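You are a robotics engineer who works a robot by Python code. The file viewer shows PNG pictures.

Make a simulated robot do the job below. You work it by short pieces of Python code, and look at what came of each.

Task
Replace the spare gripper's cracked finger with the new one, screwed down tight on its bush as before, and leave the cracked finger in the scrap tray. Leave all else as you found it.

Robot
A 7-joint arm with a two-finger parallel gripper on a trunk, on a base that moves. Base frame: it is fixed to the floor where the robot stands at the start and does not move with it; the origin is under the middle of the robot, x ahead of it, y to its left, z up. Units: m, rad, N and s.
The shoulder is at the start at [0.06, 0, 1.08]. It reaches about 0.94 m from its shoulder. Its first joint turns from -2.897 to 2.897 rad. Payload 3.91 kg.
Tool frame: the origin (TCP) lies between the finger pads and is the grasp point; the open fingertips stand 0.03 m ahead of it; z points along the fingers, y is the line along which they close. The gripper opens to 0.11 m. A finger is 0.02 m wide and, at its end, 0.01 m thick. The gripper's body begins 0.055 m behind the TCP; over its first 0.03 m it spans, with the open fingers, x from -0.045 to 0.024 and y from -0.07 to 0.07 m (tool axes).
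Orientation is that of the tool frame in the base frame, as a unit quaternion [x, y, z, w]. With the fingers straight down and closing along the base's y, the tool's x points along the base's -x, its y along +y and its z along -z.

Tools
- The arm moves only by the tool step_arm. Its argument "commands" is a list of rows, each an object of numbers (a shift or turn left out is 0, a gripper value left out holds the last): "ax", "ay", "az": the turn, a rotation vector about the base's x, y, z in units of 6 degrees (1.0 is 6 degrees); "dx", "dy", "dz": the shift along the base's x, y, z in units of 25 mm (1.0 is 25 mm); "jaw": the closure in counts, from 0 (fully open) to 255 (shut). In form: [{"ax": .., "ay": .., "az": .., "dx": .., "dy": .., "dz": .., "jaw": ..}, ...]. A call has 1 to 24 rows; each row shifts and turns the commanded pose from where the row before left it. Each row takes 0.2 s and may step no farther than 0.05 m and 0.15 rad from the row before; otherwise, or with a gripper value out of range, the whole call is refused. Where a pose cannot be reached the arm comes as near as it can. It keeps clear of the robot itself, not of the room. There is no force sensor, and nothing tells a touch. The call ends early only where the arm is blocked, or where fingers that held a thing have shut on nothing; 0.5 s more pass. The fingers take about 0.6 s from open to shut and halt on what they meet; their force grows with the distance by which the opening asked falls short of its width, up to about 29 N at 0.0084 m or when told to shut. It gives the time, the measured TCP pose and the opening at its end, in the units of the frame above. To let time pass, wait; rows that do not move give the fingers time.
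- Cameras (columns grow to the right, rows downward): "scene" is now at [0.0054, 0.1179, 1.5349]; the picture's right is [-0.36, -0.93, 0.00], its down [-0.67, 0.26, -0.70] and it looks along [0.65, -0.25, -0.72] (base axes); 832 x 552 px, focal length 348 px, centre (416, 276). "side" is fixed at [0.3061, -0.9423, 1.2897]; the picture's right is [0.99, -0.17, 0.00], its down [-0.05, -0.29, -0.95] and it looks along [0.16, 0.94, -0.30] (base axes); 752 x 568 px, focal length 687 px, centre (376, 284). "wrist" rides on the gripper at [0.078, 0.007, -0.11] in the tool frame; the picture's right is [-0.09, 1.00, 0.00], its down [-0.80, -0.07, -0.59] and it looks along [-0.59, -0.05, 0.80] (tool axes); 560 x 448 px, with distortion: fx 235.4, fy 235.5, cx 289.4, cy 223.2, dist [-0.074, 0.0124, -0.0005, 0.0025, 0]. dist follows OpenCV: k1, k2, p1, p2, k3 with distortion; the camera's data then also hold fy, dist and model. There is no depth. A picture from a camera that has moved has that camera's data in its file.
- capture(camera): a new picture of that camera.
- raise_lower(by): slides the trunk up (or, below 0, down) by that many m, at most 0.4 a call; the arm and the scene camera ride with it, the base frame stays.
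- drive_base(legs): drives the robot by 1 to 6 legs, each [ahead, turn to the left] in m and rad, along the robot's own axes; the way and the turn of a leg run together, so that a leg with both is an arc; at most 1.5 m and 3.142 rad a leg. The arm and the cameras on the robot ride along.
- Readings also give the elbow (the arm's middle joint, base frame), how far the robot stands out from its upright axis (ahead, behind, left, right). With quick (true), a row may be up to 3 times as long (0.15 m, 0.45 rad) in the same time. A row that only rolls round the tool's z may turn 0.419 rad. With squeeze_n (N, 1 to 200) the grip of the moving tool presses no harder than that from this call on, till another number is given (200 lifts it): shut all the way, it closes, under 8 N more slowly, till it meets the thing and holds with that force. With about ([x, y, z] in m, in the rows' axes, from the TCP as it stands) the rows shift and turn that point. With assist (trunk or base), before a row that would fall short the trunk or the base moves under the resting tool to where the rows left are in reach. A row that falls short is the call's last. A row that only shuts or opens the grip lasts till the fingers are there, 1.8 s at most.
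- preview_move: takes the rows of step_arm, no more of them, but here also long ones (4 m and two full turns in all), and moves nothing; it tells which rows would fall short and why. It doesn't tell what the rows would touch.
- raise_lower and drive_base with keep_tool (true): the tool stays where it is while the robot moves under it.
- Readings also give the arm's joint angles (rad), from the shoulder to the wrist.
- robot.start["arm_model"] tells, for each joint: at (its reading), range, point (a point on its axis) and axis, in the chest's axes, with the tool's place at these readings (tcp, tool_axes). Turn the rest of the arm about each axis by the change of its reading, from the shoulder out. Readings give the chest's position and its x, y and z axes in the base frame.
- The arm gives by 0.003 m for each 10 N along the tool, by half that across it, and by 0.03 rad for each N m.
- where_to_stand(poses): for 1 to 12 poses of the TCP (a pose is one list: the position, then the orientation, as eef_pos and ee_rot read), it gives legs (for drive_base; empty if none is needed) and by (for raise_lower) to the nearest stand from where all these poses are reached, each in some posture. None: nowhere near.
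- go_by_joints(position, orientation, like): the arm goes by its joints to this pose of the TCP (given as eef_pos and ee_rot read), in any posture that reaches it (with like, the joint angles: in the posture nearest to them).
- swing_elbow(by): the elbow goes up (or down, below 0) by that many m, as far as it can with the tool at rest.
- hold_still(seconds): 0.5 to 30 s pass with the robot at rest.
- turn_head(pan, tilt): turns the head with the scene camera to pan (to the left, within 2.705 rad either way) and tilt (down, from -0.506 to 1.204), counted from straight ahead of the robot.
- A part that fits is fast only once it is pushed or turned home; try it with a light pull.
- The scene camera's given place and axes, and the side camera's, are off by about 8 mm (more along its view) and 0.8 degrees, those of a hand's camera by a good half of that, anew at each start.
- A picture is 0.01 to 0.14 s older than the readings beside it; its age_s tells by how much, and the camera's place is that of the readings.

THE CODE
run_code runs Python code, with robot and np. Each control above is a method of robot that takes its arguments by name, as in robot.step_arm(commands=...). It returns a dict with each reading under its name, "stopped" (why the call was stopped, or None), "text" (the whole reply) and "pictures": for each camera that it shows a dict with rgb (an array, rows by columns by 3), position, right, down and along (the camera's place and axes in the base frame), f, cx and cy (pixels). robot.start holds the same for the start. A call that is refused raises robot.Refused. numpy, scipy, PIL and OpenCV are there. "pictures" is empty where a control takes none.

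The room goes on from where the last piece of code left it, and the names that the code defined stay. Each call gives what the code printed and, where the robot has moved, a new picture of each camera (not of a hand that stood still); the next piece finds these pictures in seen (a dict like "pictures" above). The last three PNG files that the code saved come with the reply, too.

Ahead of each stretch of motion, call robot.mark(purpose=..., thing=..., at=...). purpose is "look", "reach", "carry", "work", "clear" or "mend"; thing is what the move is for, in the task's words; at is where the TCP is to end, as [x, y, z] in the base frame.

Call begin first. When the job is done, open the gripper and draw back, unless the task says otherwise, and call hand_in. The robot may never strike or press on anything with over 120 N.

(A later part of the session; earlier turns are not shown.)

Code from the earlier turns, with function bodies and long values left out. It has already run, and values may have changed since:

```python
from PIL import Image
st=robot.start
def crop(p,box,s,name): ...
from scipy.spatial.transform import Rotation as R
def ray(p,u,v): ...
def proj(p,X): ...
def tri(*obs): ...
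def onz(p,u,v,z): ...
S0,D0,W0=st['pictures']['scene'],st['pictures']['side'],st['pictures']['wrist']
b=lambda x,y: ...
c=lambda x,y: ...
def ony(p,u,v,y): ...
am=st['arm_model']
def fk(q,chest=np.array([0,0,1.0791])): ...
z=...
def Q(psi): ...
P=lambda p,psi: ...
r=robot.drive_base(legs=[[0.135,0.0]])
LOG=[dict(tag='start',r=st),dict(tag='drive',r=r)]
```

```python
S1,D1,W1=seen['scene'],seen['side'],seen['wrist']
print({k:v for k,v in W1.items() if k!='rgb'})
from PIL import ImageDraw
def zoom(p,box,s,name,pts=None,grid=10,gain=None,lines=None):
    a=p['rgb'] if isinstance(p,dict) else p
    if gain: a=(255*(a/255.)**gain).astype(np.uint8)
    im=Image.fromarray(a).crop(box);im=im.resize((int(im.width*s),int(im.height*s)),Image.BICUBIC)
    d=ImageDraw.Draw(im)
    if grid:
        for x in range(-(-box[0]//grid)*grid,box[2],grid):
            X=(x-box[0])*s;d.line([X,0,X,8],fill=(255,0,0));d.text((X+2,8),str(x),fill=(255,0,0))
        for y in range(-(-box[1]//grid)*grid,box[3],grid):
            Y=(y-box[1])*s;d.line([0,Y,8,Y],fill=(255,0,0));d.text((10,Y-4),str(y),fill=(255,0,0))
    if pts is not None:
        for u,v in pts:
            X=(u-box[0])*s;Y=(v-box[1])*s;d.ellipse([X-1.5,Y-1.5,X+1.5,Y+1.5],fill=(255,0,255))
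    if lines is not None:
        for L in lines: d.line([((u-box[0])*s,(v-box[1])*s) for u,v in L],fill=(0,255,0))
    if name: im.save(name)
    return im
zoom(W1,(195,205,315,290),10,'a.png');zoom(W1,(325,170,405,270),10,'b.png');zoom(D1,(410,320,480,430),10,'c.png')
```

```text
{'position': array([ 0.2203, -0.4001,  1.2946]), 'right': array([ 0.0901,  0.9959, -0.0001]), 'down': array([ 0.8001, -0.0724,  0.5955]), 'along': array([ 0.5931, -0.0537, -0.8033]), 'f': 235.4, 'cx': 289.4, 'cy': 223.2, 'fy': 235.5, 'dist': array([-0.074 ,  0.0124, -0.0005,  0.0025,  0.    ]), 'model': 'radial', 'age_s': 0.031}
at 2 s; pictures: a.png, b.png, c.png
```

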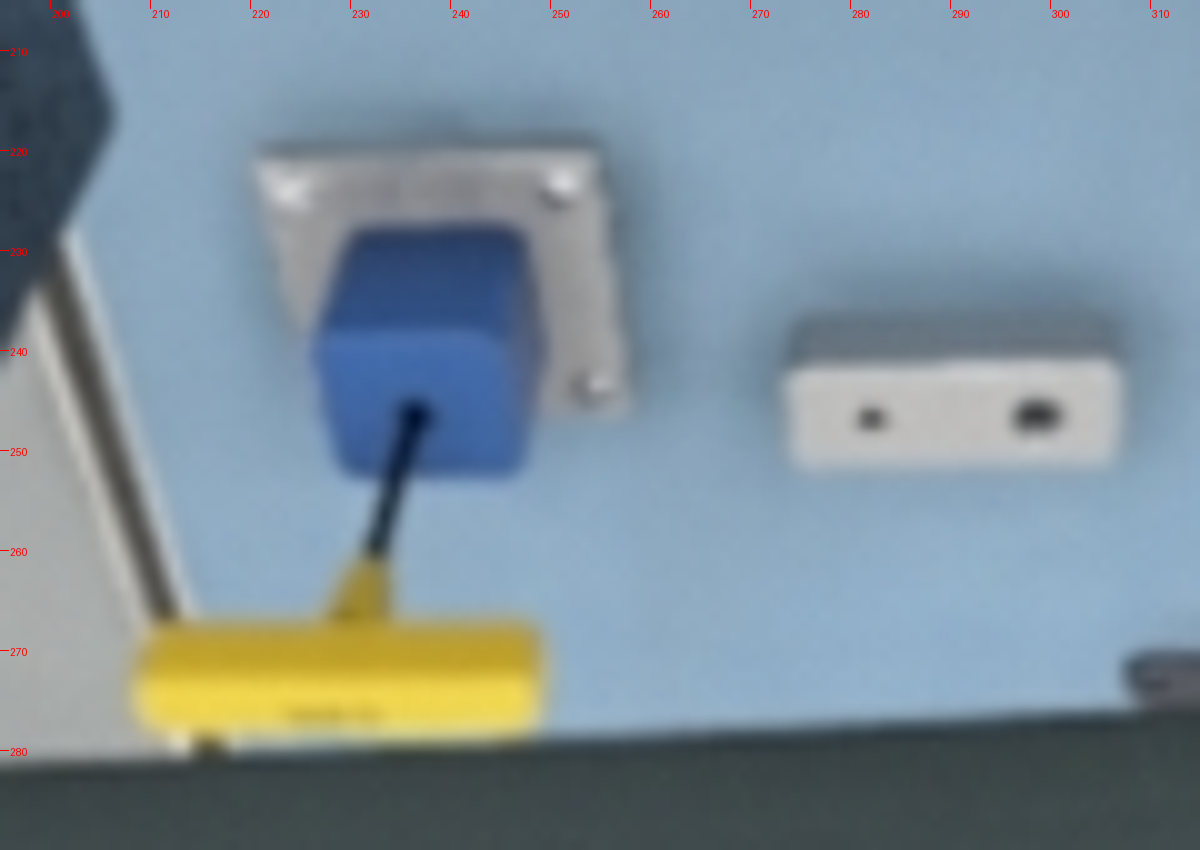

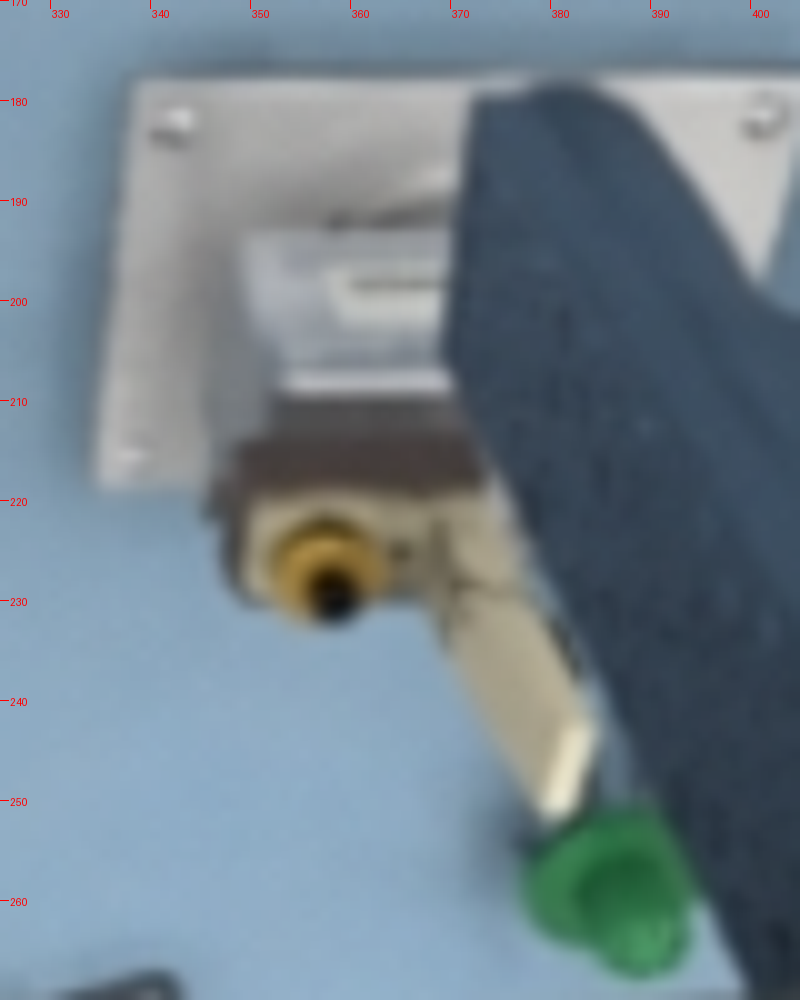

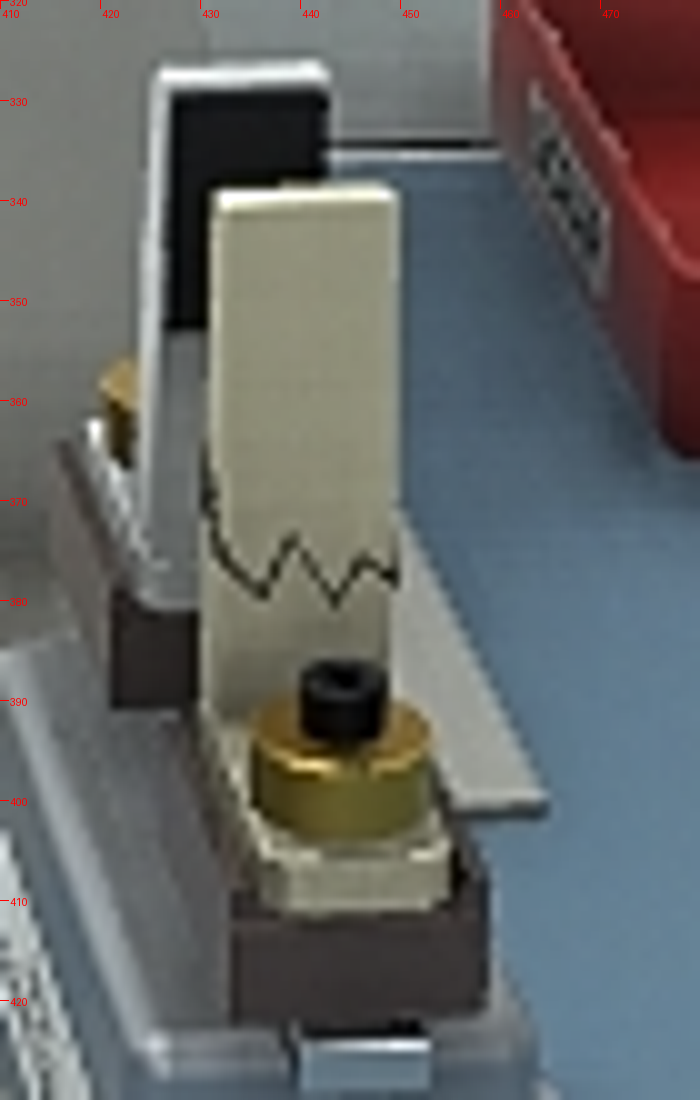

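```python
zoom(D1,(550,455,680,568),8,'a.png');zoom(D1,(380,415,500,555),8,'b.png');zoom(W1,(280,160,320,200),12,'c.png')
def dark(p,u,v,r=3,ch=None):
    a=p['rgb'].astype(float); g=a.mean(2) if ch is None else a[...,ch]
    for it in range(4):
        yy,xx=np.mgrid[int(v-r-2):int(v+r+3),int(u-r-2):int(u+r+3)]
        rr=np.hypot(xx+.5-u,yy+.5-v);G=g[yy,xx]
        bg=np.median(G[(rr>r-.7)&(rr<r+.7)]);lo=G[rr<r].min()
        w=np.clip(bg-0.25*(bg-lo)-G,0,None)*(rr<r)
        u=(w*(xx+.5)).sum()/w.sum();v=(w*(yy+.5)).sum()/w.sum()
    return round(u,2),round(v,2)
print(dark(W1,298.7,246.5,4),dark(W1,282,246.8,3),dark(D1,583.1,515.1,8),dark(D1,600,541.7,6),dark(D1,406.3,532.5,5),dark(W1,299,179,2.5),dark(W0,302.3,231,2.5))
print(tri((W1,228.5,276.3),c(948,728)),tri((W1,358.5,230),(D1,444.3,388)),tri((W1,298.7,246.5),(D1,583.1,515.1)),tri((W1,282,246.8),(D1,600,541.7)))
```

```text
(np.float64(298.7), np.float64(246.57)) (np.float64(282.25), np.float64(246.96)) (np.float64(583.26), np.float64(515.59)) (np.float64(600.38), np.float64(542.32)) (np.float64(406.56), np.float64(532.65)) (np.float64(299.24), np.float64(178.72)) (np.float64(302.44), np.float64(231.24))
(array([ 0.5611, -0.55  ,  0.9921]), [0.0001, 0.0001]) (array([ 0.4894, -0.3006,  0.9659]), [0.0002, 0.0002]) (array([ 0.602 , -0.4123,  0.8741]), [0.0001, 0.0001]) (array([ 0.5993, -0.4523,  0.8743]), [0.0, 0.0])
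at 2 s; pictures: a.png, b.png, c.png
```

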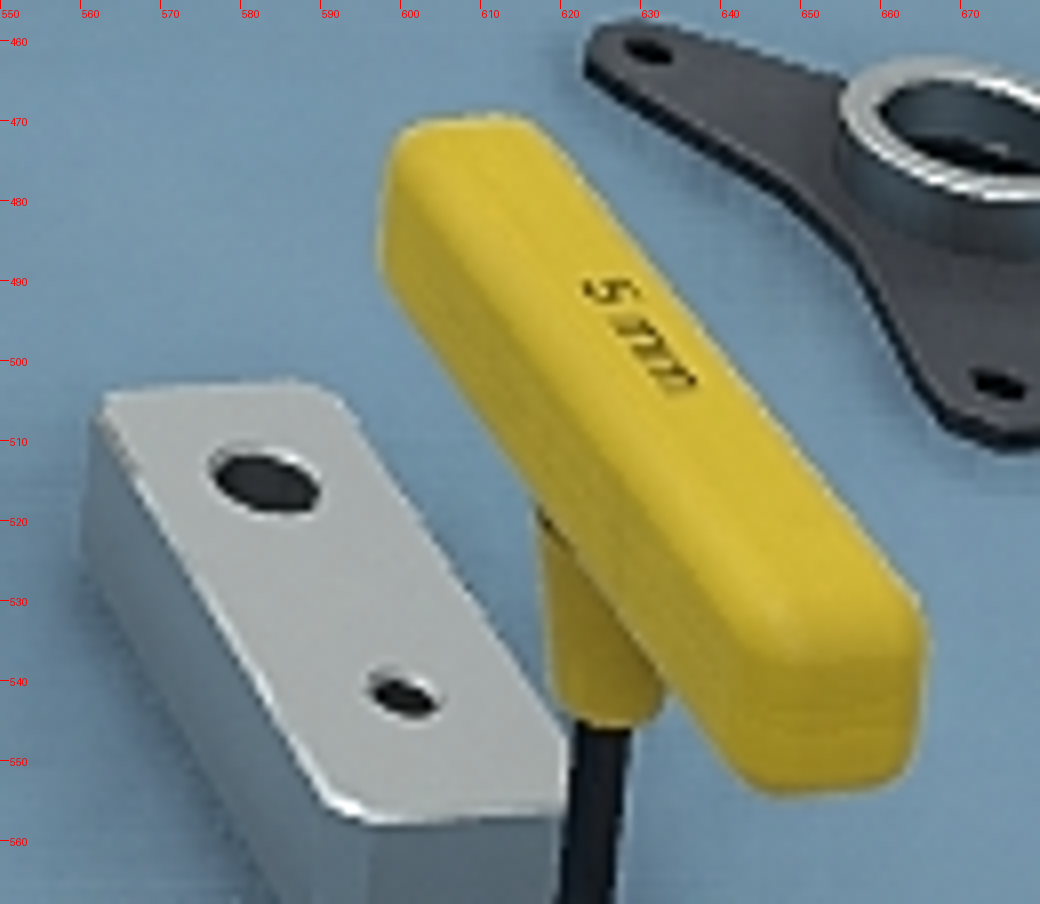

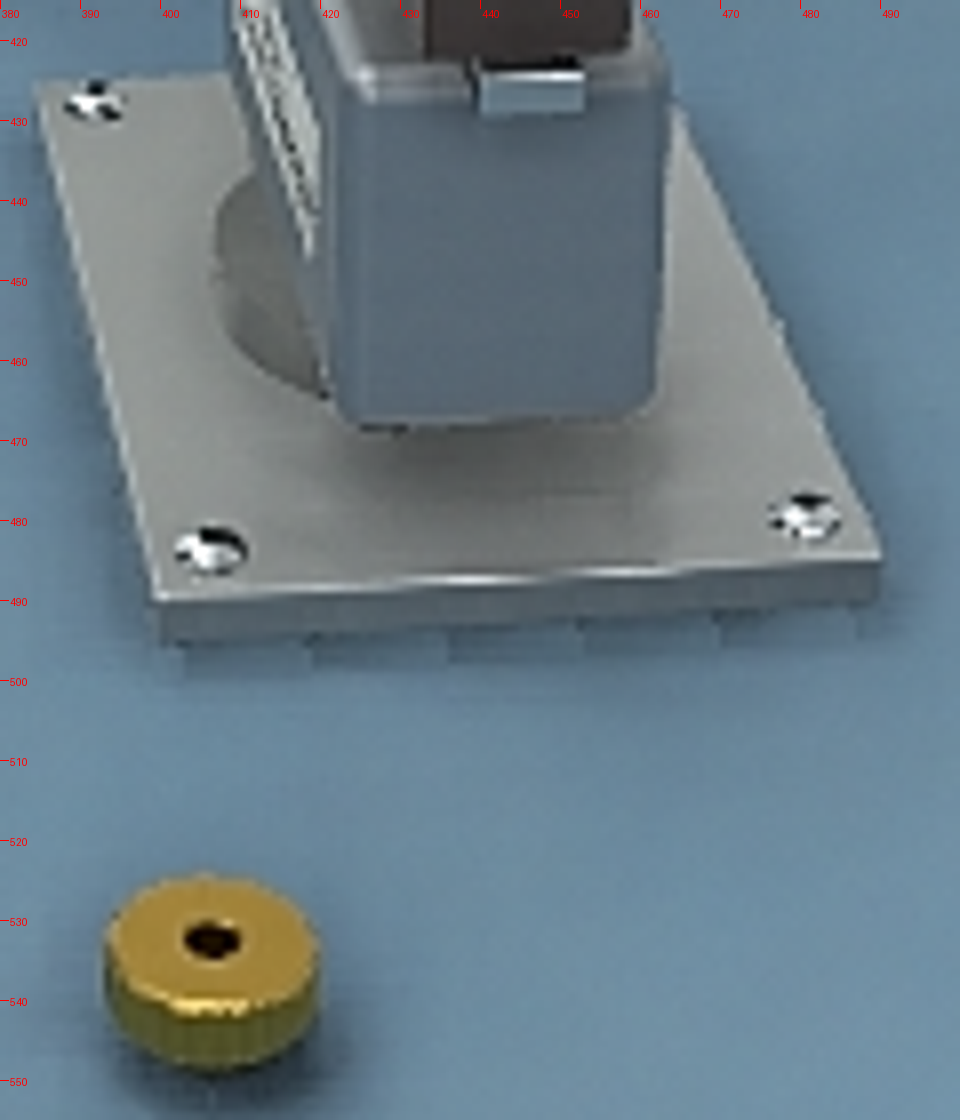

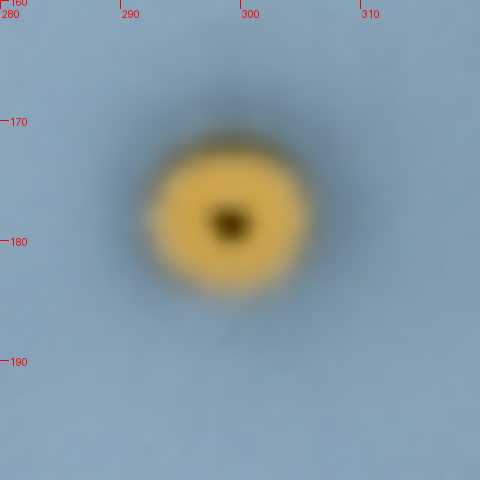

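```python
from scipy.spatial.transform import Slerp
CMD=dict(p=np.array([0.3005,-0.408,1.185]),R=Q(0),jaw=0)
def jw(w): return float(np.clip(255*(1-w/0.11),0,255))
def psi_of(Rm):
    M=(Rm*R.from_quat([0,1,0,0]).inv()).as_matrix(); return np.degrees(np.arctan2(M[1,0]-M[0,1],M[0,0]+M[1,1]))
def rows_for(poses):
    rows=[];p0,R0=CMD['p'],CMD['R']
    for p,Rr,j in poses:
        d=(np.array(p)-p0)/.025;a=np.degrees((Rr*R0.inv()).as_rotvec())/6
        row=dict(dx=float(d[0]),dy=float(d[1]),dz=float(d[2]),ax=float(a[0]),ay=float(a[1]),az=float(a[2]))
        if j is not None: row['jaw']=float(j)
        rows.append(row);p0,R0=np.array(p),Rr
    return rows
def report(r):
    Rm=R.from_quat(r['ee_rot']);e=(Rm*CMD['R'].inv()).as_rotvec()
    print('t',r['time'],'pos',r['eef_pos'],'err mm',np.round((np.array(r['eef_pos'])-CMD['p'])*1e3,1),'psi %.2f'%psi_of(Rm),'rot err mrad',np.round(e*1e3,1),'w',r['width'],'q',r['joint angles'],'chest z',r['chest position'][2],'STOP' if r['stopped'] else '',r['stopped'] or '')
def send(poses,tag='',**kw):
    global last
    for i in range(0,len(poses),24):
        ch=poses[i:i+24]
        r=robot.step_arm(commands=rows_for(ch),**kw)
        CMD['p'],CMD['R']=np.array(ch[-1][0],float),ch[-1][1]
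        for x in ch:
            if x[2] is not None: CMD['jaw']=x[2]
        LOG.append(dict(tag=tag,r=r,cp=CMD['p'].copy(),cR=CMD['R']));last=r
        print('[%d]'%(len(LOG)-1),end=' ');report(r)
        if r['stopped']: print(r['text']);raise RuntimeError('stopped')
    return r
def ease(n):
    if n<=2: return np.arange(1,n+1)/n
    k=np.minimum(np.minimum(np.arange(n)+1,n-np.arange(n)),3).astype(float)
    return np.cumsum(k)/k.sum()
def plan(pts,rot=None,dpsi=0,jaw=None,v=0.035,w=0.14,rnd=0.03,rspan=(0,1),jspan=(0,1)):
    """polyline with rounded corners; orientation: yaw by dpsi plus the rest toward rot"""
    P=[CMD['p']]+[np.array(p,float) for p in pts];D=[P[0]]
    for i in range(1,len(P)-1):
        a,b_,c_=P[i-1],P[i],P[i+1];la,lc=np.linalg.norm(a-b_),np.linalg.norm(c_-b_)
        A=b_+(a-b_)/la*min(rnd,la/2);C=b_+(c_-b_)/lc*min(rnd,lc/2)
        for t in np.linspace(0,1,12): D.append((1-t)**2*A+2*t*(1-t)*b_+t*t*C)
    D.append(P[-1]);D=np.array(D);s=np.r_[0,np.cumsum(np.linalg.norm(np.diff(D,axis=0),axis=1))];L=s[-1]
    R0=CMD['R'];Rz=lambda f:R.from_euler('z',dpsi*f,degrees=True)
    rest=np.zeros(3) if rot is None else ((Rz(1)*R0).inv()*rot).as_rotvec()
    for n in range(1,200):
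        out=[]
        for f in ease(n):
            p=np.array([np.interp(f*L,s,D[:,k]) for k in range(3)]) if L>1e-9 else D[-1]
            g=np.clip((f-rspan[0])/(rspan[1]-rspan[0]),0,1);h=np.clip((f-jspan[0])/(jspan[1]-jspan[0]),0,1)
            out.append((p,Rz(g)*R0*R.from_rotvec(rest*g),None if jaw is None else CMD['jaw']+(jaw-CMD['jaw'])*h))
        pp=[P[0]]+[o[0] for o in out];rr=[R0]+[o[1] for o in out]
        if all(np.linalg.norm(pp[i+1]-pp[i])<=v+1e-9 and (rr[i+1]*rr[i].inv()).magnitude()<=w+1e-9 for i in range(n)): return out
def go(pts,tag='',kw={},**k): return send(plan(pts,**k),tag,**kw)
def prev(poses): print(len(poses),robot.preview_move(commands=rows_for(poses if len(poses)<=24 else poses[::-1][::-(-len(poses)//24)][::-1]))['text'])
pl=plan([(0.53,-0.535,1.10),(0.561,-0.55,1.04)],dpsi=-93.7,jaw=jw(0.05),rnd=0.05)
prev(pl)
robot.mark(purpose="reach",thing="hex key",at=[0.561,-0.55,0.961])
r=send(pl,'prekey');print(r['text'],r['pictures'].keys())
```

```text
14 every row is in reach
[2] t 4.8 pos [0.5609, -0.5499, 1.0404] err mm [-0.1  0.1  0.4] psi -94.13 rot err mrad [ 4.4  4.1 -7.6] w 0.0516 q [0.62, 0.997, -0.869, 0.967, 0.703, 1.435, 0.332] chest z 1.0789  
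time: 4.8
eef_pos: [0.5609, -0.5499, 1.0404]
ee_rot: [0.732, 0.681, 0.0, -0.003]
width: 0.0516
joint angles: [0.62, 0.997, -0.869, 0.967, 0.703, 1.435, 0.332]
elbow: [0.4477, -0.2185, 1.2639]
joints allow a turn about the tool's z of: [2.793, -3.665]
trunk travel left (down, up): [-0.525, 0.085]
robot x, y, heading: [0.1342, 0.0019, 0.001]
stands out: [0.486, 0.25, 0.258, 0.597]
chest position: [0.1348, -0.0005, 1.0789]
chest axes: [[1.0, -0.0023, -0.0001], [0.0023, 1.0, 0.0002], [0.0001, -0.0002, 1.0]]
head pan, tilt: [-0.374, 0.799] dict_keys([])
at 5 s; pictures: scene, wrist, side
```

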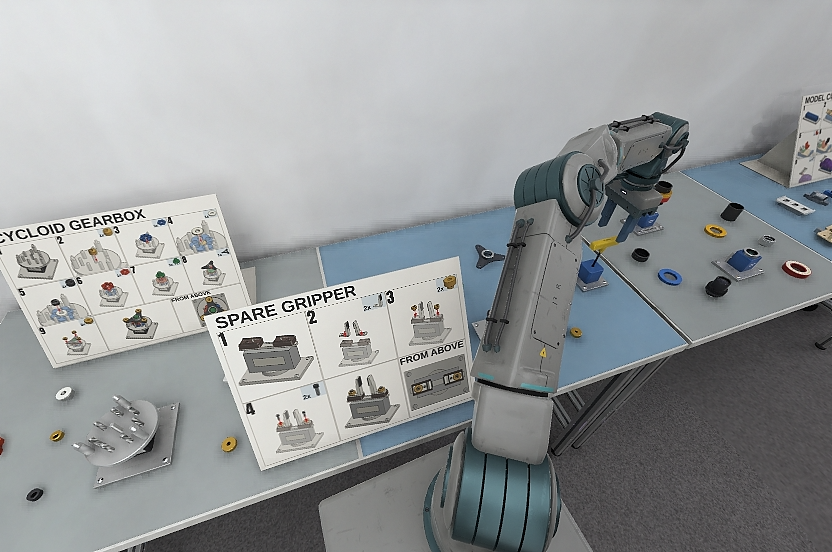

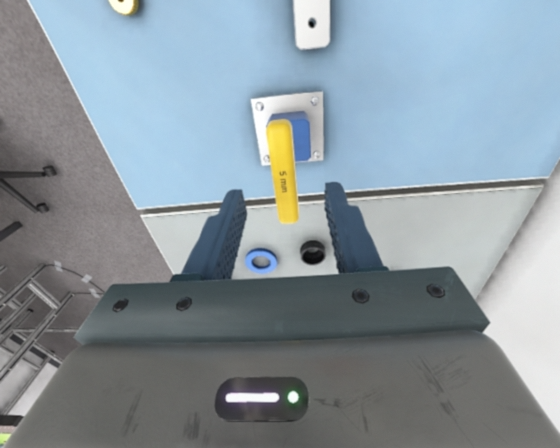

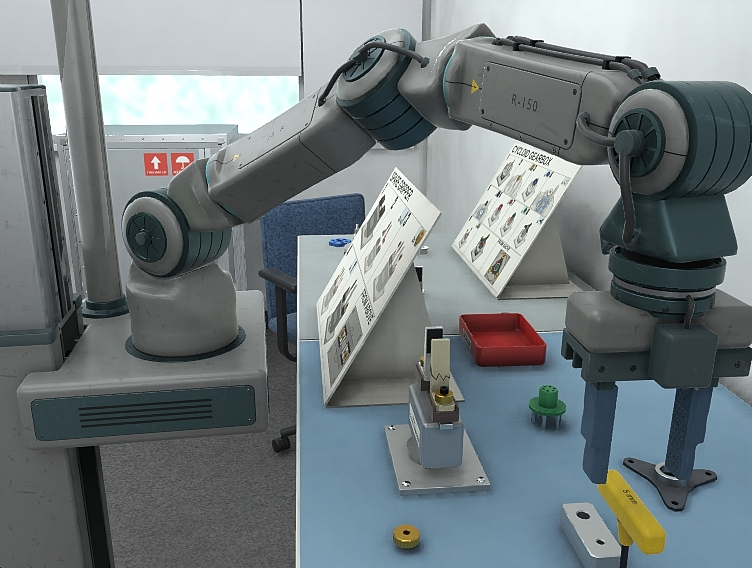

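```python
LOG[0]['pic']=st['pictures'];LOG[1]['pic']=dict(scene=S1,side=D1,wrist=W1)
def keep():
    LOG[-1]['pic']=dict(seen);return seen['scene'],seen['side'],seen['wrist']
S2,D2,W2=keep()
def fkr(r):
    p,M,_=fk(r['joint angles'],np.zeros(3));A=np.array(r['chest axes']).T
    return A@p+np.array(r['chest position']),R.from_matrix(A@M)
def camR(p): return np.array([p['right'],p['down'],p['along']]).T
for L in LOG:
    r=L['r'];p,M=fkr(r);Rm=R.from_quat(r['ee_rot']);w=L['pic']['wrist']
    print((p-r['eef_pos'])*1e3,(M*Rm.inv()).as_rotvec()*1e3,Rm.inv().apply(w['position']-r['eef_pos']),(Rm.inv()*R.from_matrix(camR(w))).as_rotvec())
zoom(W2,(215,80,355,235),7,'a.png');zoom(D2,(570,370,730,568),5,'b.png');zoom(W2,(100,0,345,60),5,'c.png')
```

```text
[ 0.2872  0.2499 -0.5697] [ 2.6931 -2.1233  1.1088] [ 0.0798  0.0078 -0.1098] [-0.4843 -0.5259  1.5972]
[ 0.0004  0.2239 -0.5603] [ 2.7908 -1.8275  0.6083] [ 0.08    0.0078 -0.1097] [-0.4858 -0.5273  1.5971]
[ 0.729   0.1132 -0.559 ] [-1.9623 -1.8706  1.1676] [ 0.0788  0.0056 -0.11  ] [-0.4858 -0.5259  1.5952]
at 5 s; pictures: a.png, b.png, c.png
```

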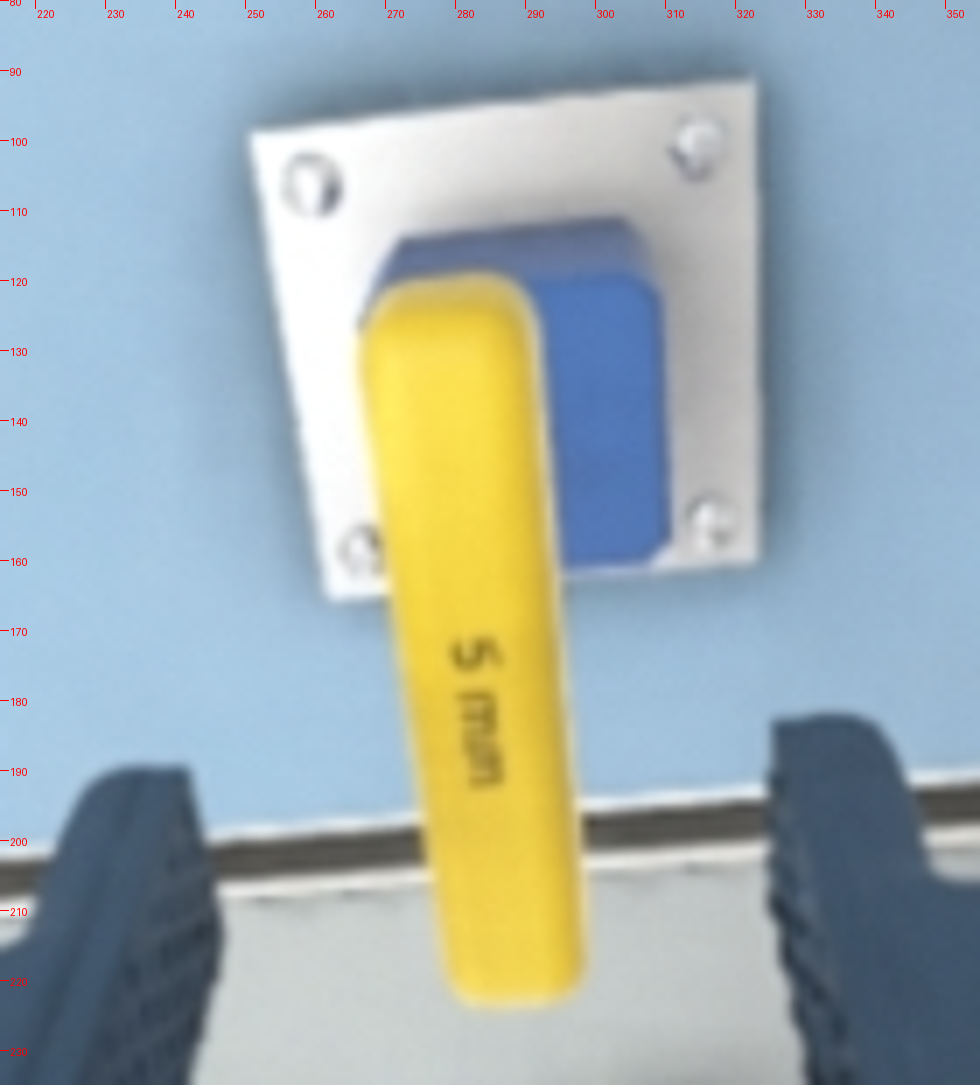

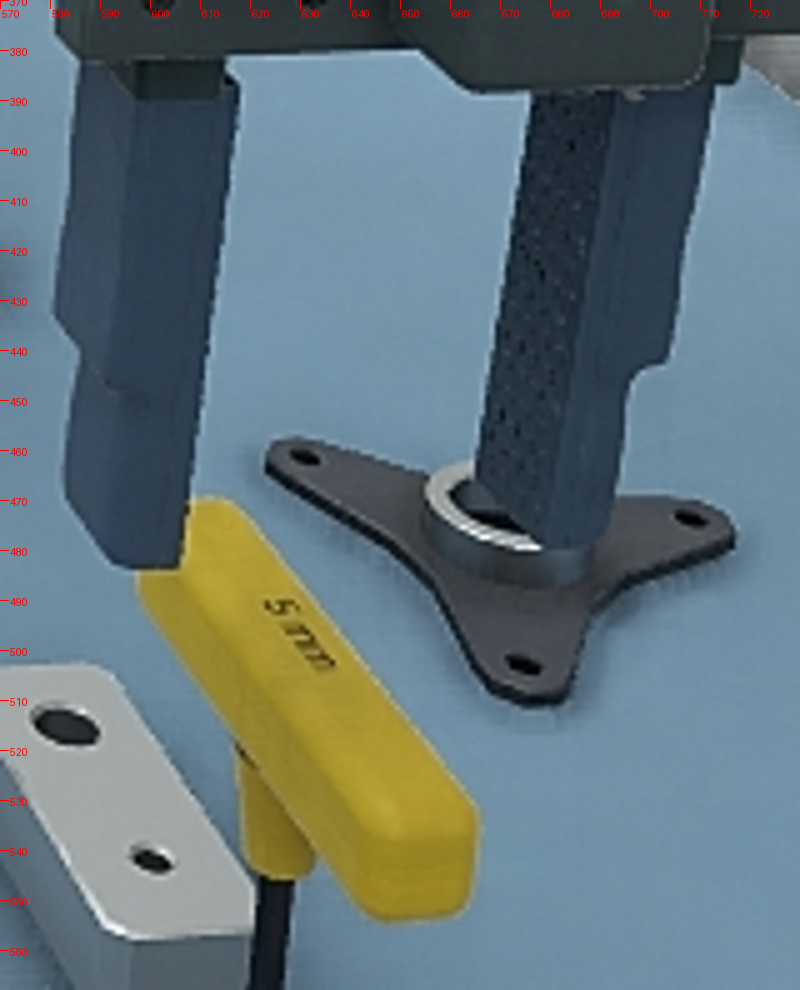

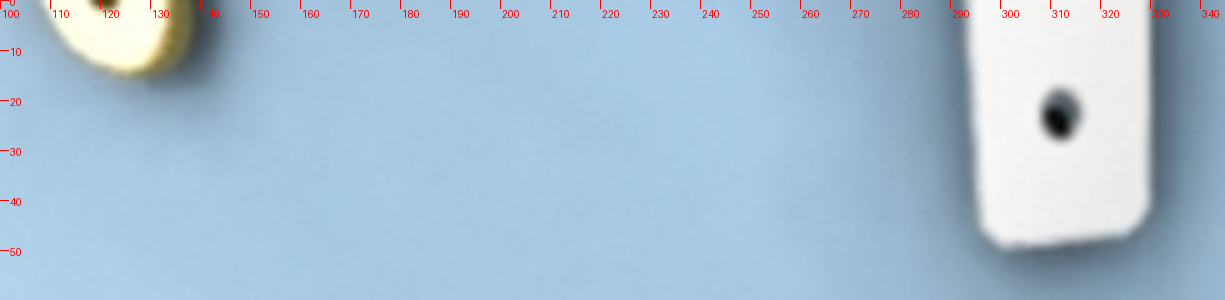

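```python
print(W2['position'],W2['right'],W2['along'])
for i in range(2):
    x=robot.capture(camera='wrist');w=x['pictures']['wrist'];print(w['position'],w['right'],w['along'],x.get('eef_pos'),x.get('ee_rot'),x.get('joint angles'),x.get('time'),np.abs(w['rgb'].astype(float)-W2['rgb']).mean())
print(x['text'])
for L in LOG: 
    s=L['pic']['scene'];print(s['position'],s['right'],s['along'])
```

```text
[ 0.5726 -0.4722  1.1507] [ 0.9876 -0.1576 -0.0025] [-0.0954 -0.5857 -0.8048]
[ 0.5726 -0.4722  1.1507] [ 0.9876 -0.1576 -0.0025] [-0.0954 -0.5857 -0.8048] None None None None 21.68618064413265
[ 0.5726 -0.4722  1.1507] [ 0.9876 -0.1576 -0.0025] [-0.0954 -0.5857 -0.8048] None None None None 5.363326424319728
taken
[0.0054 0.1179 1.5349] [-0.3642 -0.9313  0.    ] [ 0.6488 -0.2537 -0.7174]
[0.1405 0.1177 1.5349] [-0.3666 -0.9304  0.0001] [ 0.6479 -0.2553 -0.7176]
[0.1401 0.1174 1.5349] [-0.3664 -0.9305 -0.0002] [ 0.6482 -0.2551 -0.7175]
at 5 s; pictures: none, as the robot has not moved
```

```python
def fing(r,w=None):
    w=r['width'] if w is None else w;Rm=R.from_quat(r['ee_rot']);o=[]
    for s in(-1,1):
        o.append(Rm.apply([[.01,s*w/2,-.03],[.01,s*w/2,.03],[-.01,s*w/2,.03],[-.01,s*w/2,-.03]])+r['eef_pos'])
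    return o
zoom(W2,(200,170,380,285),6,'a.png',lines=[proj(W2,f) for f in fing(LOG[2]['r'])],gain=.7)
zoom(W1,(150,170,430,285),5,'b.png',lines=[proj(W1,f) for f in fing(LOG[1]['r'])],gain=.7)
zoom(D2,(570,380,730,500),8,'c.png',lines=[proj(D2,f) for f in fing(LOG[2]['r'])],gain=.7)
```

```text
at 5 s; pictures: a.png, b.png, c.png
```

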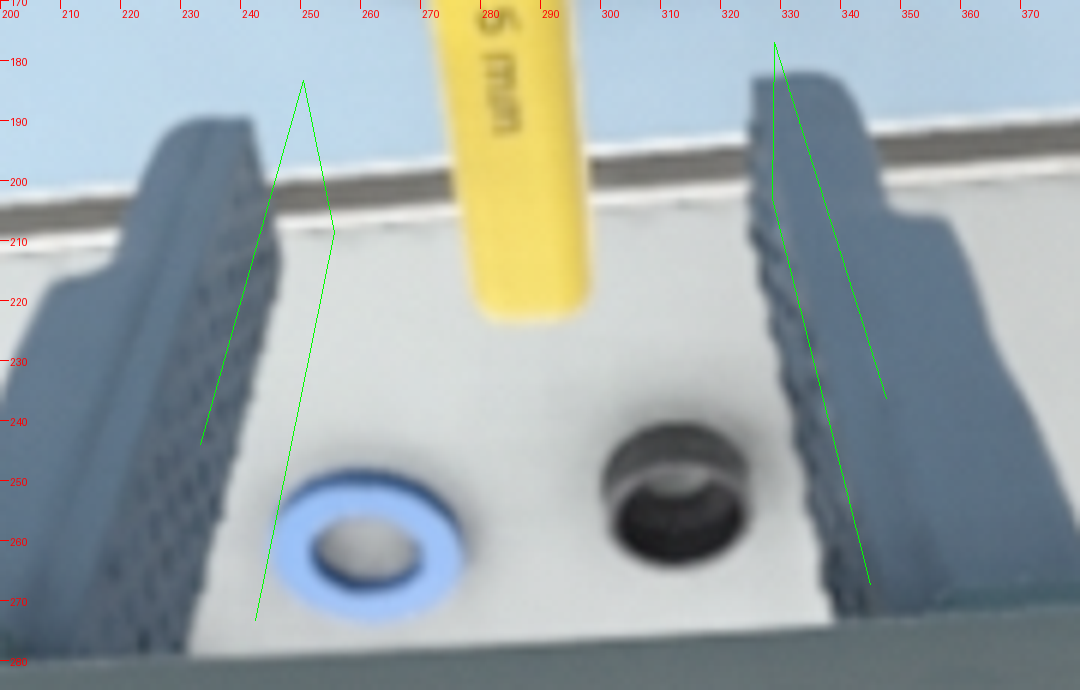

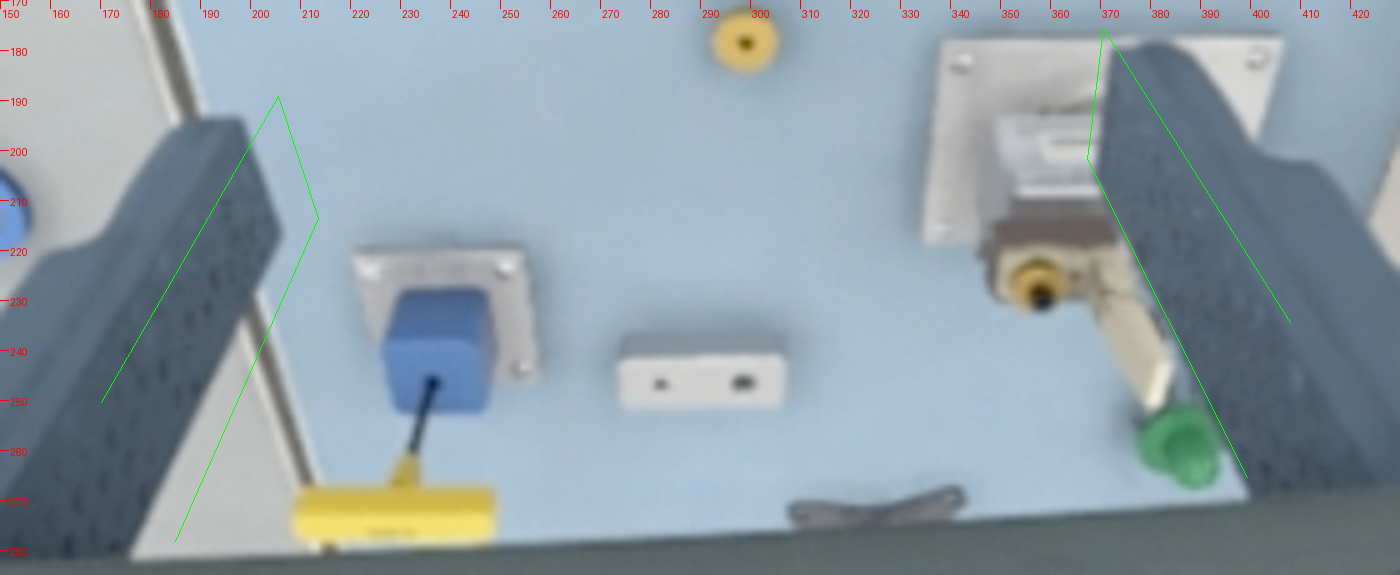

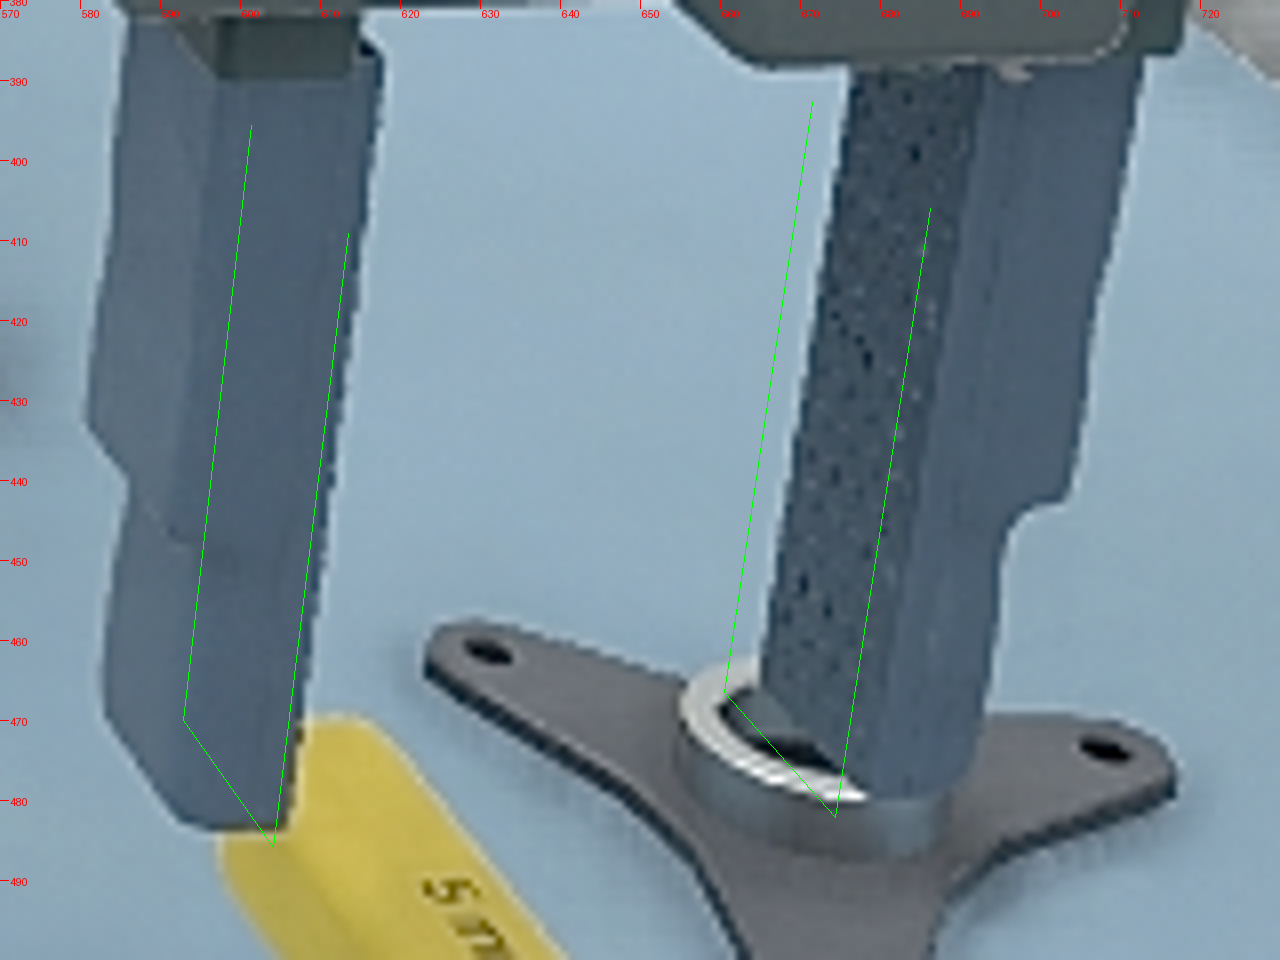

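```python
from scipy.optimize import least_squares
OBS=[]  # (name, logidx, cam, u, v, sigma)
def ob(name,*items,s=0.5):
    for i,cam,u,v in items:
        OBS[:]=[o for o in OBS if o[:3]!=(name,i,cam)];OBS.append((name,i,cam,u,v,s))
W,D,S='wrist','side','scene'
ob('nut',(0,W,302.44,231.24),(1,W,299.24,178.72),(1,D,406.56,532.65),s=.3)
ob('big',(1,W,298.7,246.57),(1,D,583.1,515.1),(0,S,509.7,246.7),s=.35)
ob('small',(1,W,282.25,246.96),(1,D,600.2,541.9),(2,W,312.2,22.7),(0,S,522,243.9),s=.35)
ob('hA',(2,W,250.5,98.8),(1,W,254.8,220.0),(0,W,263.3,260.8))
ob('hB',(2,W,322.8,91.3),(1,W,258.3,246.3))
ob('hC',(2,W,261.6,165.7),(1,W,220.0,220.6),(0,W,233,261.3))
ob('pNR',(1,D,399.2,489.8),(1,W,338.3,177.8),(0,W,335.6,229.8),(0,S,513,299.5))
ob('pFR',(1,D,490.2,484.3),(1,W,334.2,219.0))
ob('pNL',(1,D,384.2,425.6),(1,W,406.8,177.5),(0,S,463.3,313.5))
ob('five',(1,D,626.2,491.2),(2,W,283,173.4))
ob('screw0',(1,W,358.6,230.2),(1,D,444.3,388),(0,S,502.9,258.3))
# tool-fixed fingertip corners: name f(sx,sy)
ob('f+-',(2,W,241.8,189.3),(1,W,198.3,193.3),s=.7);ob('f--',(2,W,247,213.5),(1,W,206.5,216.8),s=1)
ob('f++',(2,W,325.3,182.6),(1,W,372.3,179.3),(2,D,664.8,465.5),s=.7);ob('f-+',(2,W,324.7,208),(1,W,369.2,205.5),(2,D,678.3,480),s=1)
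ob('f--',(2,D,606,484),s=.7)
M0p=np.array([0.078,0.007,-0.11]);M0R=R.from_rotvec([-0.4853,-0.5264,1.5965])
CAL={}
def toolpose(i):
    """tool pose as the wrist camera's data give it"""
    w=LOG[i]['pic']['wrist'];Rt=R.from_matrix(camR(w))*M0R.inv();return w['position']-Rt.apply(M0p),Rt
def cam(i,n,cal=None):
    cal=CAL if cal is None else cal
    p=dict(LOG[i]['pic'][n]);d=cal[n];M=R.from_matrix(camR(p)).as_matrix()
    p['position']=p['position']+M@d[:3];M=M@R.from_rotvec(d[3:]).as_matrix()
    p['right'],p['down'],p['along']=M.T;return p
def BA(verbose=True):
    global PT
    names=sorted({o[0] for o in OBS if o[0][:2] not in('f+','f-')})
    views=sorted({o[1:3] for o in OBS});TP={i:toolpose(i) for i,_ in views}
    def totool(o,p):
        t,Rt=TP[o[1]];p=dict(p);p['position']=Rt.inv().apply(p['position']-t)
        for k in('right','down','along'):p[k]=Rt.inv().apply(p[k])
        return p
    X0=[tri(*[(totool(o,LOG[o[1]]['pic'][o[2]]) if n[0]=='T' else LOG[o[1]]['pic'][o[2]],o[3],o[4]) for o in OBS if o[0]==n])[0] for n in names]
    def unpack(x): return {W:x[0:6],D:x[6:12],S:x[12:18]},x[18:21],dict(zip(names,x[21:].reshape(-1,3)))
    def res(x):
        cal,fp,pt=unpack(x);C={v:cam(*v,cal) for v in views};out=[]
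        for n,i,cn,u,v,s in OBS:
            if n[:2] in('f+','f-'):
                sx,sy=[1 if k=='+' else -1 for k in n[1:]]
                X=TP[i][0]+TP[i][1].apply([sx*(.01+fp[0]),sy*(LOG[i]['r']['width']/2+fp[1]),.03+fp[2]])
            elif n[0]=='T': X=TP[i][0]+TP[i][1].apply(pt[n])
            else: X=pt[n]
            out+=list((proj(C[i,cn],X)[0]-[u,v])/s)
        out+=list(cal[W]/[.003,.003,.006,.005,.005,.005])+list(cal[D]/[.005,.005,.01,.009,.009,.009])+list(cal[S]/[.005,.005,.01,.009,.009,.009])+list(fp/.0005)
        return np.array(out)
    sol=least_squares(res,np.r_[np.zeros(21),np.ravel(X0)],x_scale=1e-3,loss='soft_l1',f_scale=2)
    cal,fp,PT=unpack(sol.x);CAL.update(cal)
    sd=np.sqrt(np.diag(np.linalg.inv(sol.jac.T@sol.jac)));cs,_,ps=unpack(sd)
    if verbose:
        for k in cal: print(k,cal[k]*1e3,'+-',np.round(cs[k]*1e3,1))
        print('fp',fp*1e3,'rms',np.sqrt(np.mean(sol.fun[:2*len(OBS)]**2)))
        for n in names: print(n,PT[n],np.round(ps[n]*1e3,1))
        for k,o in enumerate(OBS):
            e=sol.fun[2*k:2*k+2]
            if np.abs(e).max()>1.8: print('  big',o[:3],np.round(e*o[5],2))
BA()
```

```text
wrist [ 3.0537 -5.2297  4.947  -3.4526 -2.0941 -2.6488] +- [0.4 0.6 1.1 2.5 1.9 2.5]
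side [-3.6683  0.5128  3.4657 -4.0975  0.5923 -5.561 ] +- [2.4 2.8 2.6 4.6 3.7 3.9]
scene [ 0.831   3.1954 -6.5623 -6.5497  3.4237  6.3208] +- [4.1 4.1 7.1 4.8 4.5 6.3]
fp [-0.4193  0.7483 -0.1098] rms 0.36033188131153127
big [ 0.6004 -0.41    0.871 ] [0.9 1.  1.6]
five [ 0.5595 -0.5399  0.9905] [0.3 0.4 0.7]
hA [ 0.5245 -0.5054  0.8543] [0.6 0.7 2. ]
hB [ 0.6046 -0.5106  0.8559] [0.9 0.7 3. ]
hC [ 0.5194 -0.5855  0.8547] [0.6 0.8 2. ]
nut [ 0.4271 -0.3976  0.8626] [0.9 0.8 1.3]
pFR [ 0.5352 -0.3256  0.857 ] [1.2 1.6 2. ]
pNL [ 0.4447 -0.1811  0.8564] [1.4 1.8 2.3]
pNR [ 0.4357 -0.3193  0.8563] [1.1 1.2 1.7]
screw0 [ 0.4871 -0.299   0.9626] [1.  1.2 1.5]
small [ 0.5983 -0.4495  0.8708] [0.6 0.8 1.6]
at 5 s; pictures: none, as the robot has not moved
```

```python
from scipy.ndimage import map_coordinates,gaussian_filter
from scipy.spatial import ConvexHull
def hull(p,X):
    uv=proj(p,X);h=uv[ConvexHull(uv).vertices];return np.vstack([h,h[:1]])
_s=np.array([[np.cos(a)*np.cos(e),np.sin(a)*np.cos(e),np.sin(e)] for a in np.linspace(0,2*np.pi,24,endpoint=False) for e in np.linspace(-np.pi/2,np.pi/2,13)])
_c=np.array([[i,j,k] for i in(-1,1) for j in(-1,1) for k in(-1,1)])
def rbox(h,r): return ((_c*(np.array(h)-r))[:,None]+r*_s[None]).reshape(-1,3)
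def cyl(r,z0,z1,n=48):
    a=np.linspace(0,2*np.pi,n,endpoint=False);return np.vstack([np.c_[r*np.cos(a),r*np.sin(a),np.full(n,z)] for z in(z0,z1)])
def edges(img,h,rng=3,step=1.5,minc=15,sel=None):
    """points where img falls most steeply going outward across hull h"""
    s=np.r_[0,np.cumsum(np.linalg.norm(np.diff(h,axis=0),axis=1))];cen=h.mean(0);out=[]
    f=lambda t:np.array([np.interp(t%s[-1],s,h[:,k]) for k in(0,1)])
    for t in np.arange(0,s[-1],step):
        p=f(t);tg=f(t+.7)-f(t-.7);n=np.array([tg[1],-tg[0]])/np.linalg.norm(tg)
        if n@(p-cen)<0:n=-n
        if sel is not None and not sel(p,n):continue
        k=np.arange(-rng-1,rng+1.01,.1);q=p+k[:,None]*n
        g=map_coordinates(img,[q[:,1]-.5,q[:,0]-.5],order=1);d=g[:-20]-g[20:];j=d.argmax()
        if d[j]<minc or j in(0,len(d)-1):continue
        lo=j;hi=j
        while lo>0 and d[lo]>.6*d[j]:lo-=1
        while hi<len(d)-1 and d[hi]>.6*d[j]:hi+=1
        w=np.clip(d[lo:hi+1]-.6*d[j],0,None);out.append(p+n*(w*k[10:-10][lo:hi+1]).sum()/w.sum())
    return np.array(out).reshape(-1,2)
def hdist(p,X,E):
    eq=ConvexHull(proj(p,X)).equations;return (E@eq[:,:2].T+eq[:,2]).max(1)
def yel(p): a=p['rgb'].astype(float);return (a[...,0]+a[...,1])/2-a[...,2]
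def handle(x): return R.from_rotvec([x[7],x[8],0]).apply(R.from_euler('z',x[3]).apply(rbox(x[4:7],x[9])))+x[:3]
x=np.array([.559,-.548,.9815,np.radians(86.3),.04,.008,.009,0,0,.004])
vs=[(cam(2,W),None),(cam(1,D),lambda p,n:not(612<p[0]<637 and p[1]>513)),(cam(1,W),lambda p,n:not(225<p[0]<237) and p[1]<277)]
for it in range(3):
    E=[edges(yel(p),hull(p,handle(x)),sel=s) for p,s in vs]
    sol=least_squares(lambda x:np.concatenate([hdist(p,handle(x),e) for (p,s),e in zip(vs,E)]+[x[7:9]/.01]),x,loss='soft_l1',f_scale=.5,x_scale=1e-3);x=sol.x
print(x,np.degrees(x[3]),np.std(sol.fun))
print('holder centre',(PT['hB']+PT['hC'])/2,'hole',ony(cam(1,W),236.4,246.3,-.548))
zoom(W2,(255,110,315,230),7,'a.png',lines=[hull(vs[0][0],handle(x))],pts=E[0]);zoom(D1,(590,460,675,565),8,'b.png',lines=[hull(vs[1][0],handle(x))],pts=E[1])
HK=x
```

```text
[ 0.559  -0.5471  0.9801  1.5081  0.0396  0.0083  0.0098 -0.0026  0.0002
  0.0048] 86.4075647641164 0.23525892971706153
holder centre [ 0.562  -0.548   0.8553] hole [ 0.5617 -0.548   0.8994]
at 5 s; pictures: a.png, b.png
```

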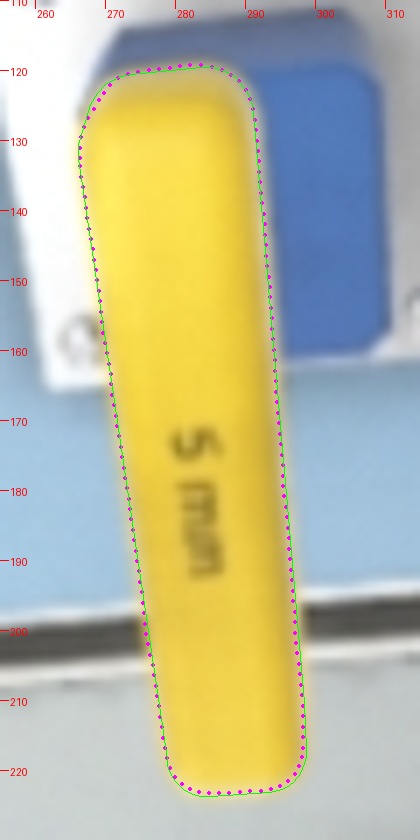

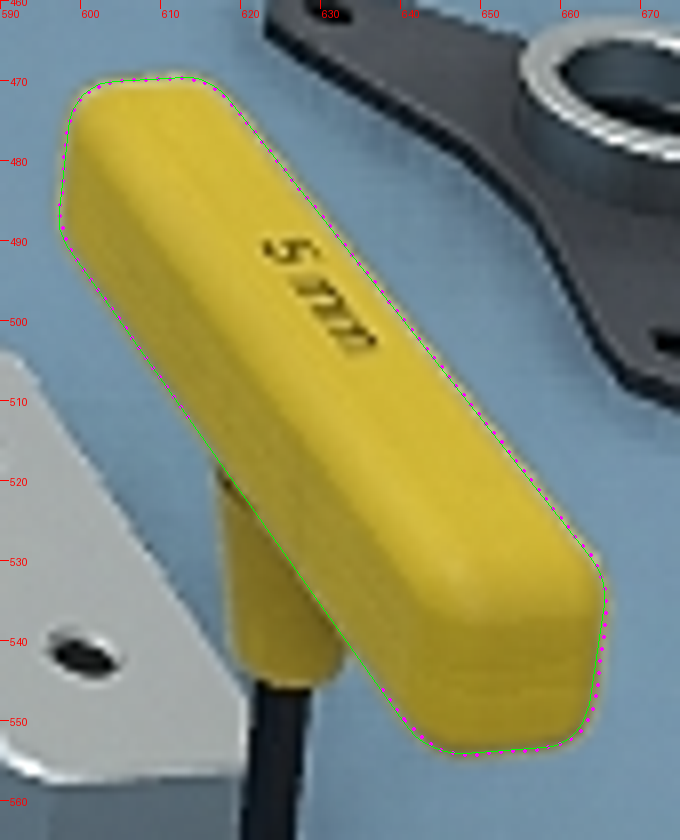

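```python
def snap(n=1,cams=(W,D,S)):
    pic={}
    for cn in cams:
        ps=[robot.capture(camera=cn)['pictures'][cn] for _ in range(n if cn!=S else 1)]
        p=dict(ps[-1]);p['rgb']=np.mean([q['rgb'] for q in ps],0).round().astype(np.uint8);pic[cn]=p
    LOG[-1]['pic']=pic;i=len(LOG)-1;tp(i);return i
def tp(i):
    t,Rt=toolpose(i);L=LOG[i]
    print('  tool[%d]'%i,t,'psi %.2f'%psi_of(Rt),'zaxis mrad',np.round(Rt.apply([0,0,1e3])[:2],1),'| vs cmd mm',np.round((t-L['cp'])*1e3,2),'mrad',np.round((Rt*L['cR'].inv()).as_rotvec()*1e3,1),'| vs read',np.round((t-L['r']['eef_pos'])*1e3,2))
tp(2)
off=toolpose(2)[0]-CMD['p']
r=go([np.array([0.5615,-0.548,0.961])-off],'keydown',dpsi=0.2,v=0.022)
i=snap(2)
```

```text
tool[2] [ 0.5597 -0.549   1.0404] psi -94.06 zaxis mrad [-3.9  4.2] | vs cmd mm [-1.33  0.96  0.42] mrad [ 4.2  3.9 -6.2] | vs read [-1.23  0.86  0.02]
[3] t 6.5 pos [0.5628, -0.5483, 0.9607] err mm [-0.   0.7  0.1] psi -93.97 rot err mrad [ 2.9  2.7 -8.2] w 0.0516 q [0.606, 1.065, -0.819, 1.073, 0.73, 1.274, 0.297] chest z 1.0789  
  tool[3] [ 0.5621 -0.5475  0.9615] psi -93.95 zaxis mrad [-4.7  3.7] | vs cmd mm [-0.71  1.44  0.89] mrad [ 3.7  4.8 -7.9] | vs read [-0.68  0.78  0.77]
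at 7 s; pictures: scene, wrist, side
```

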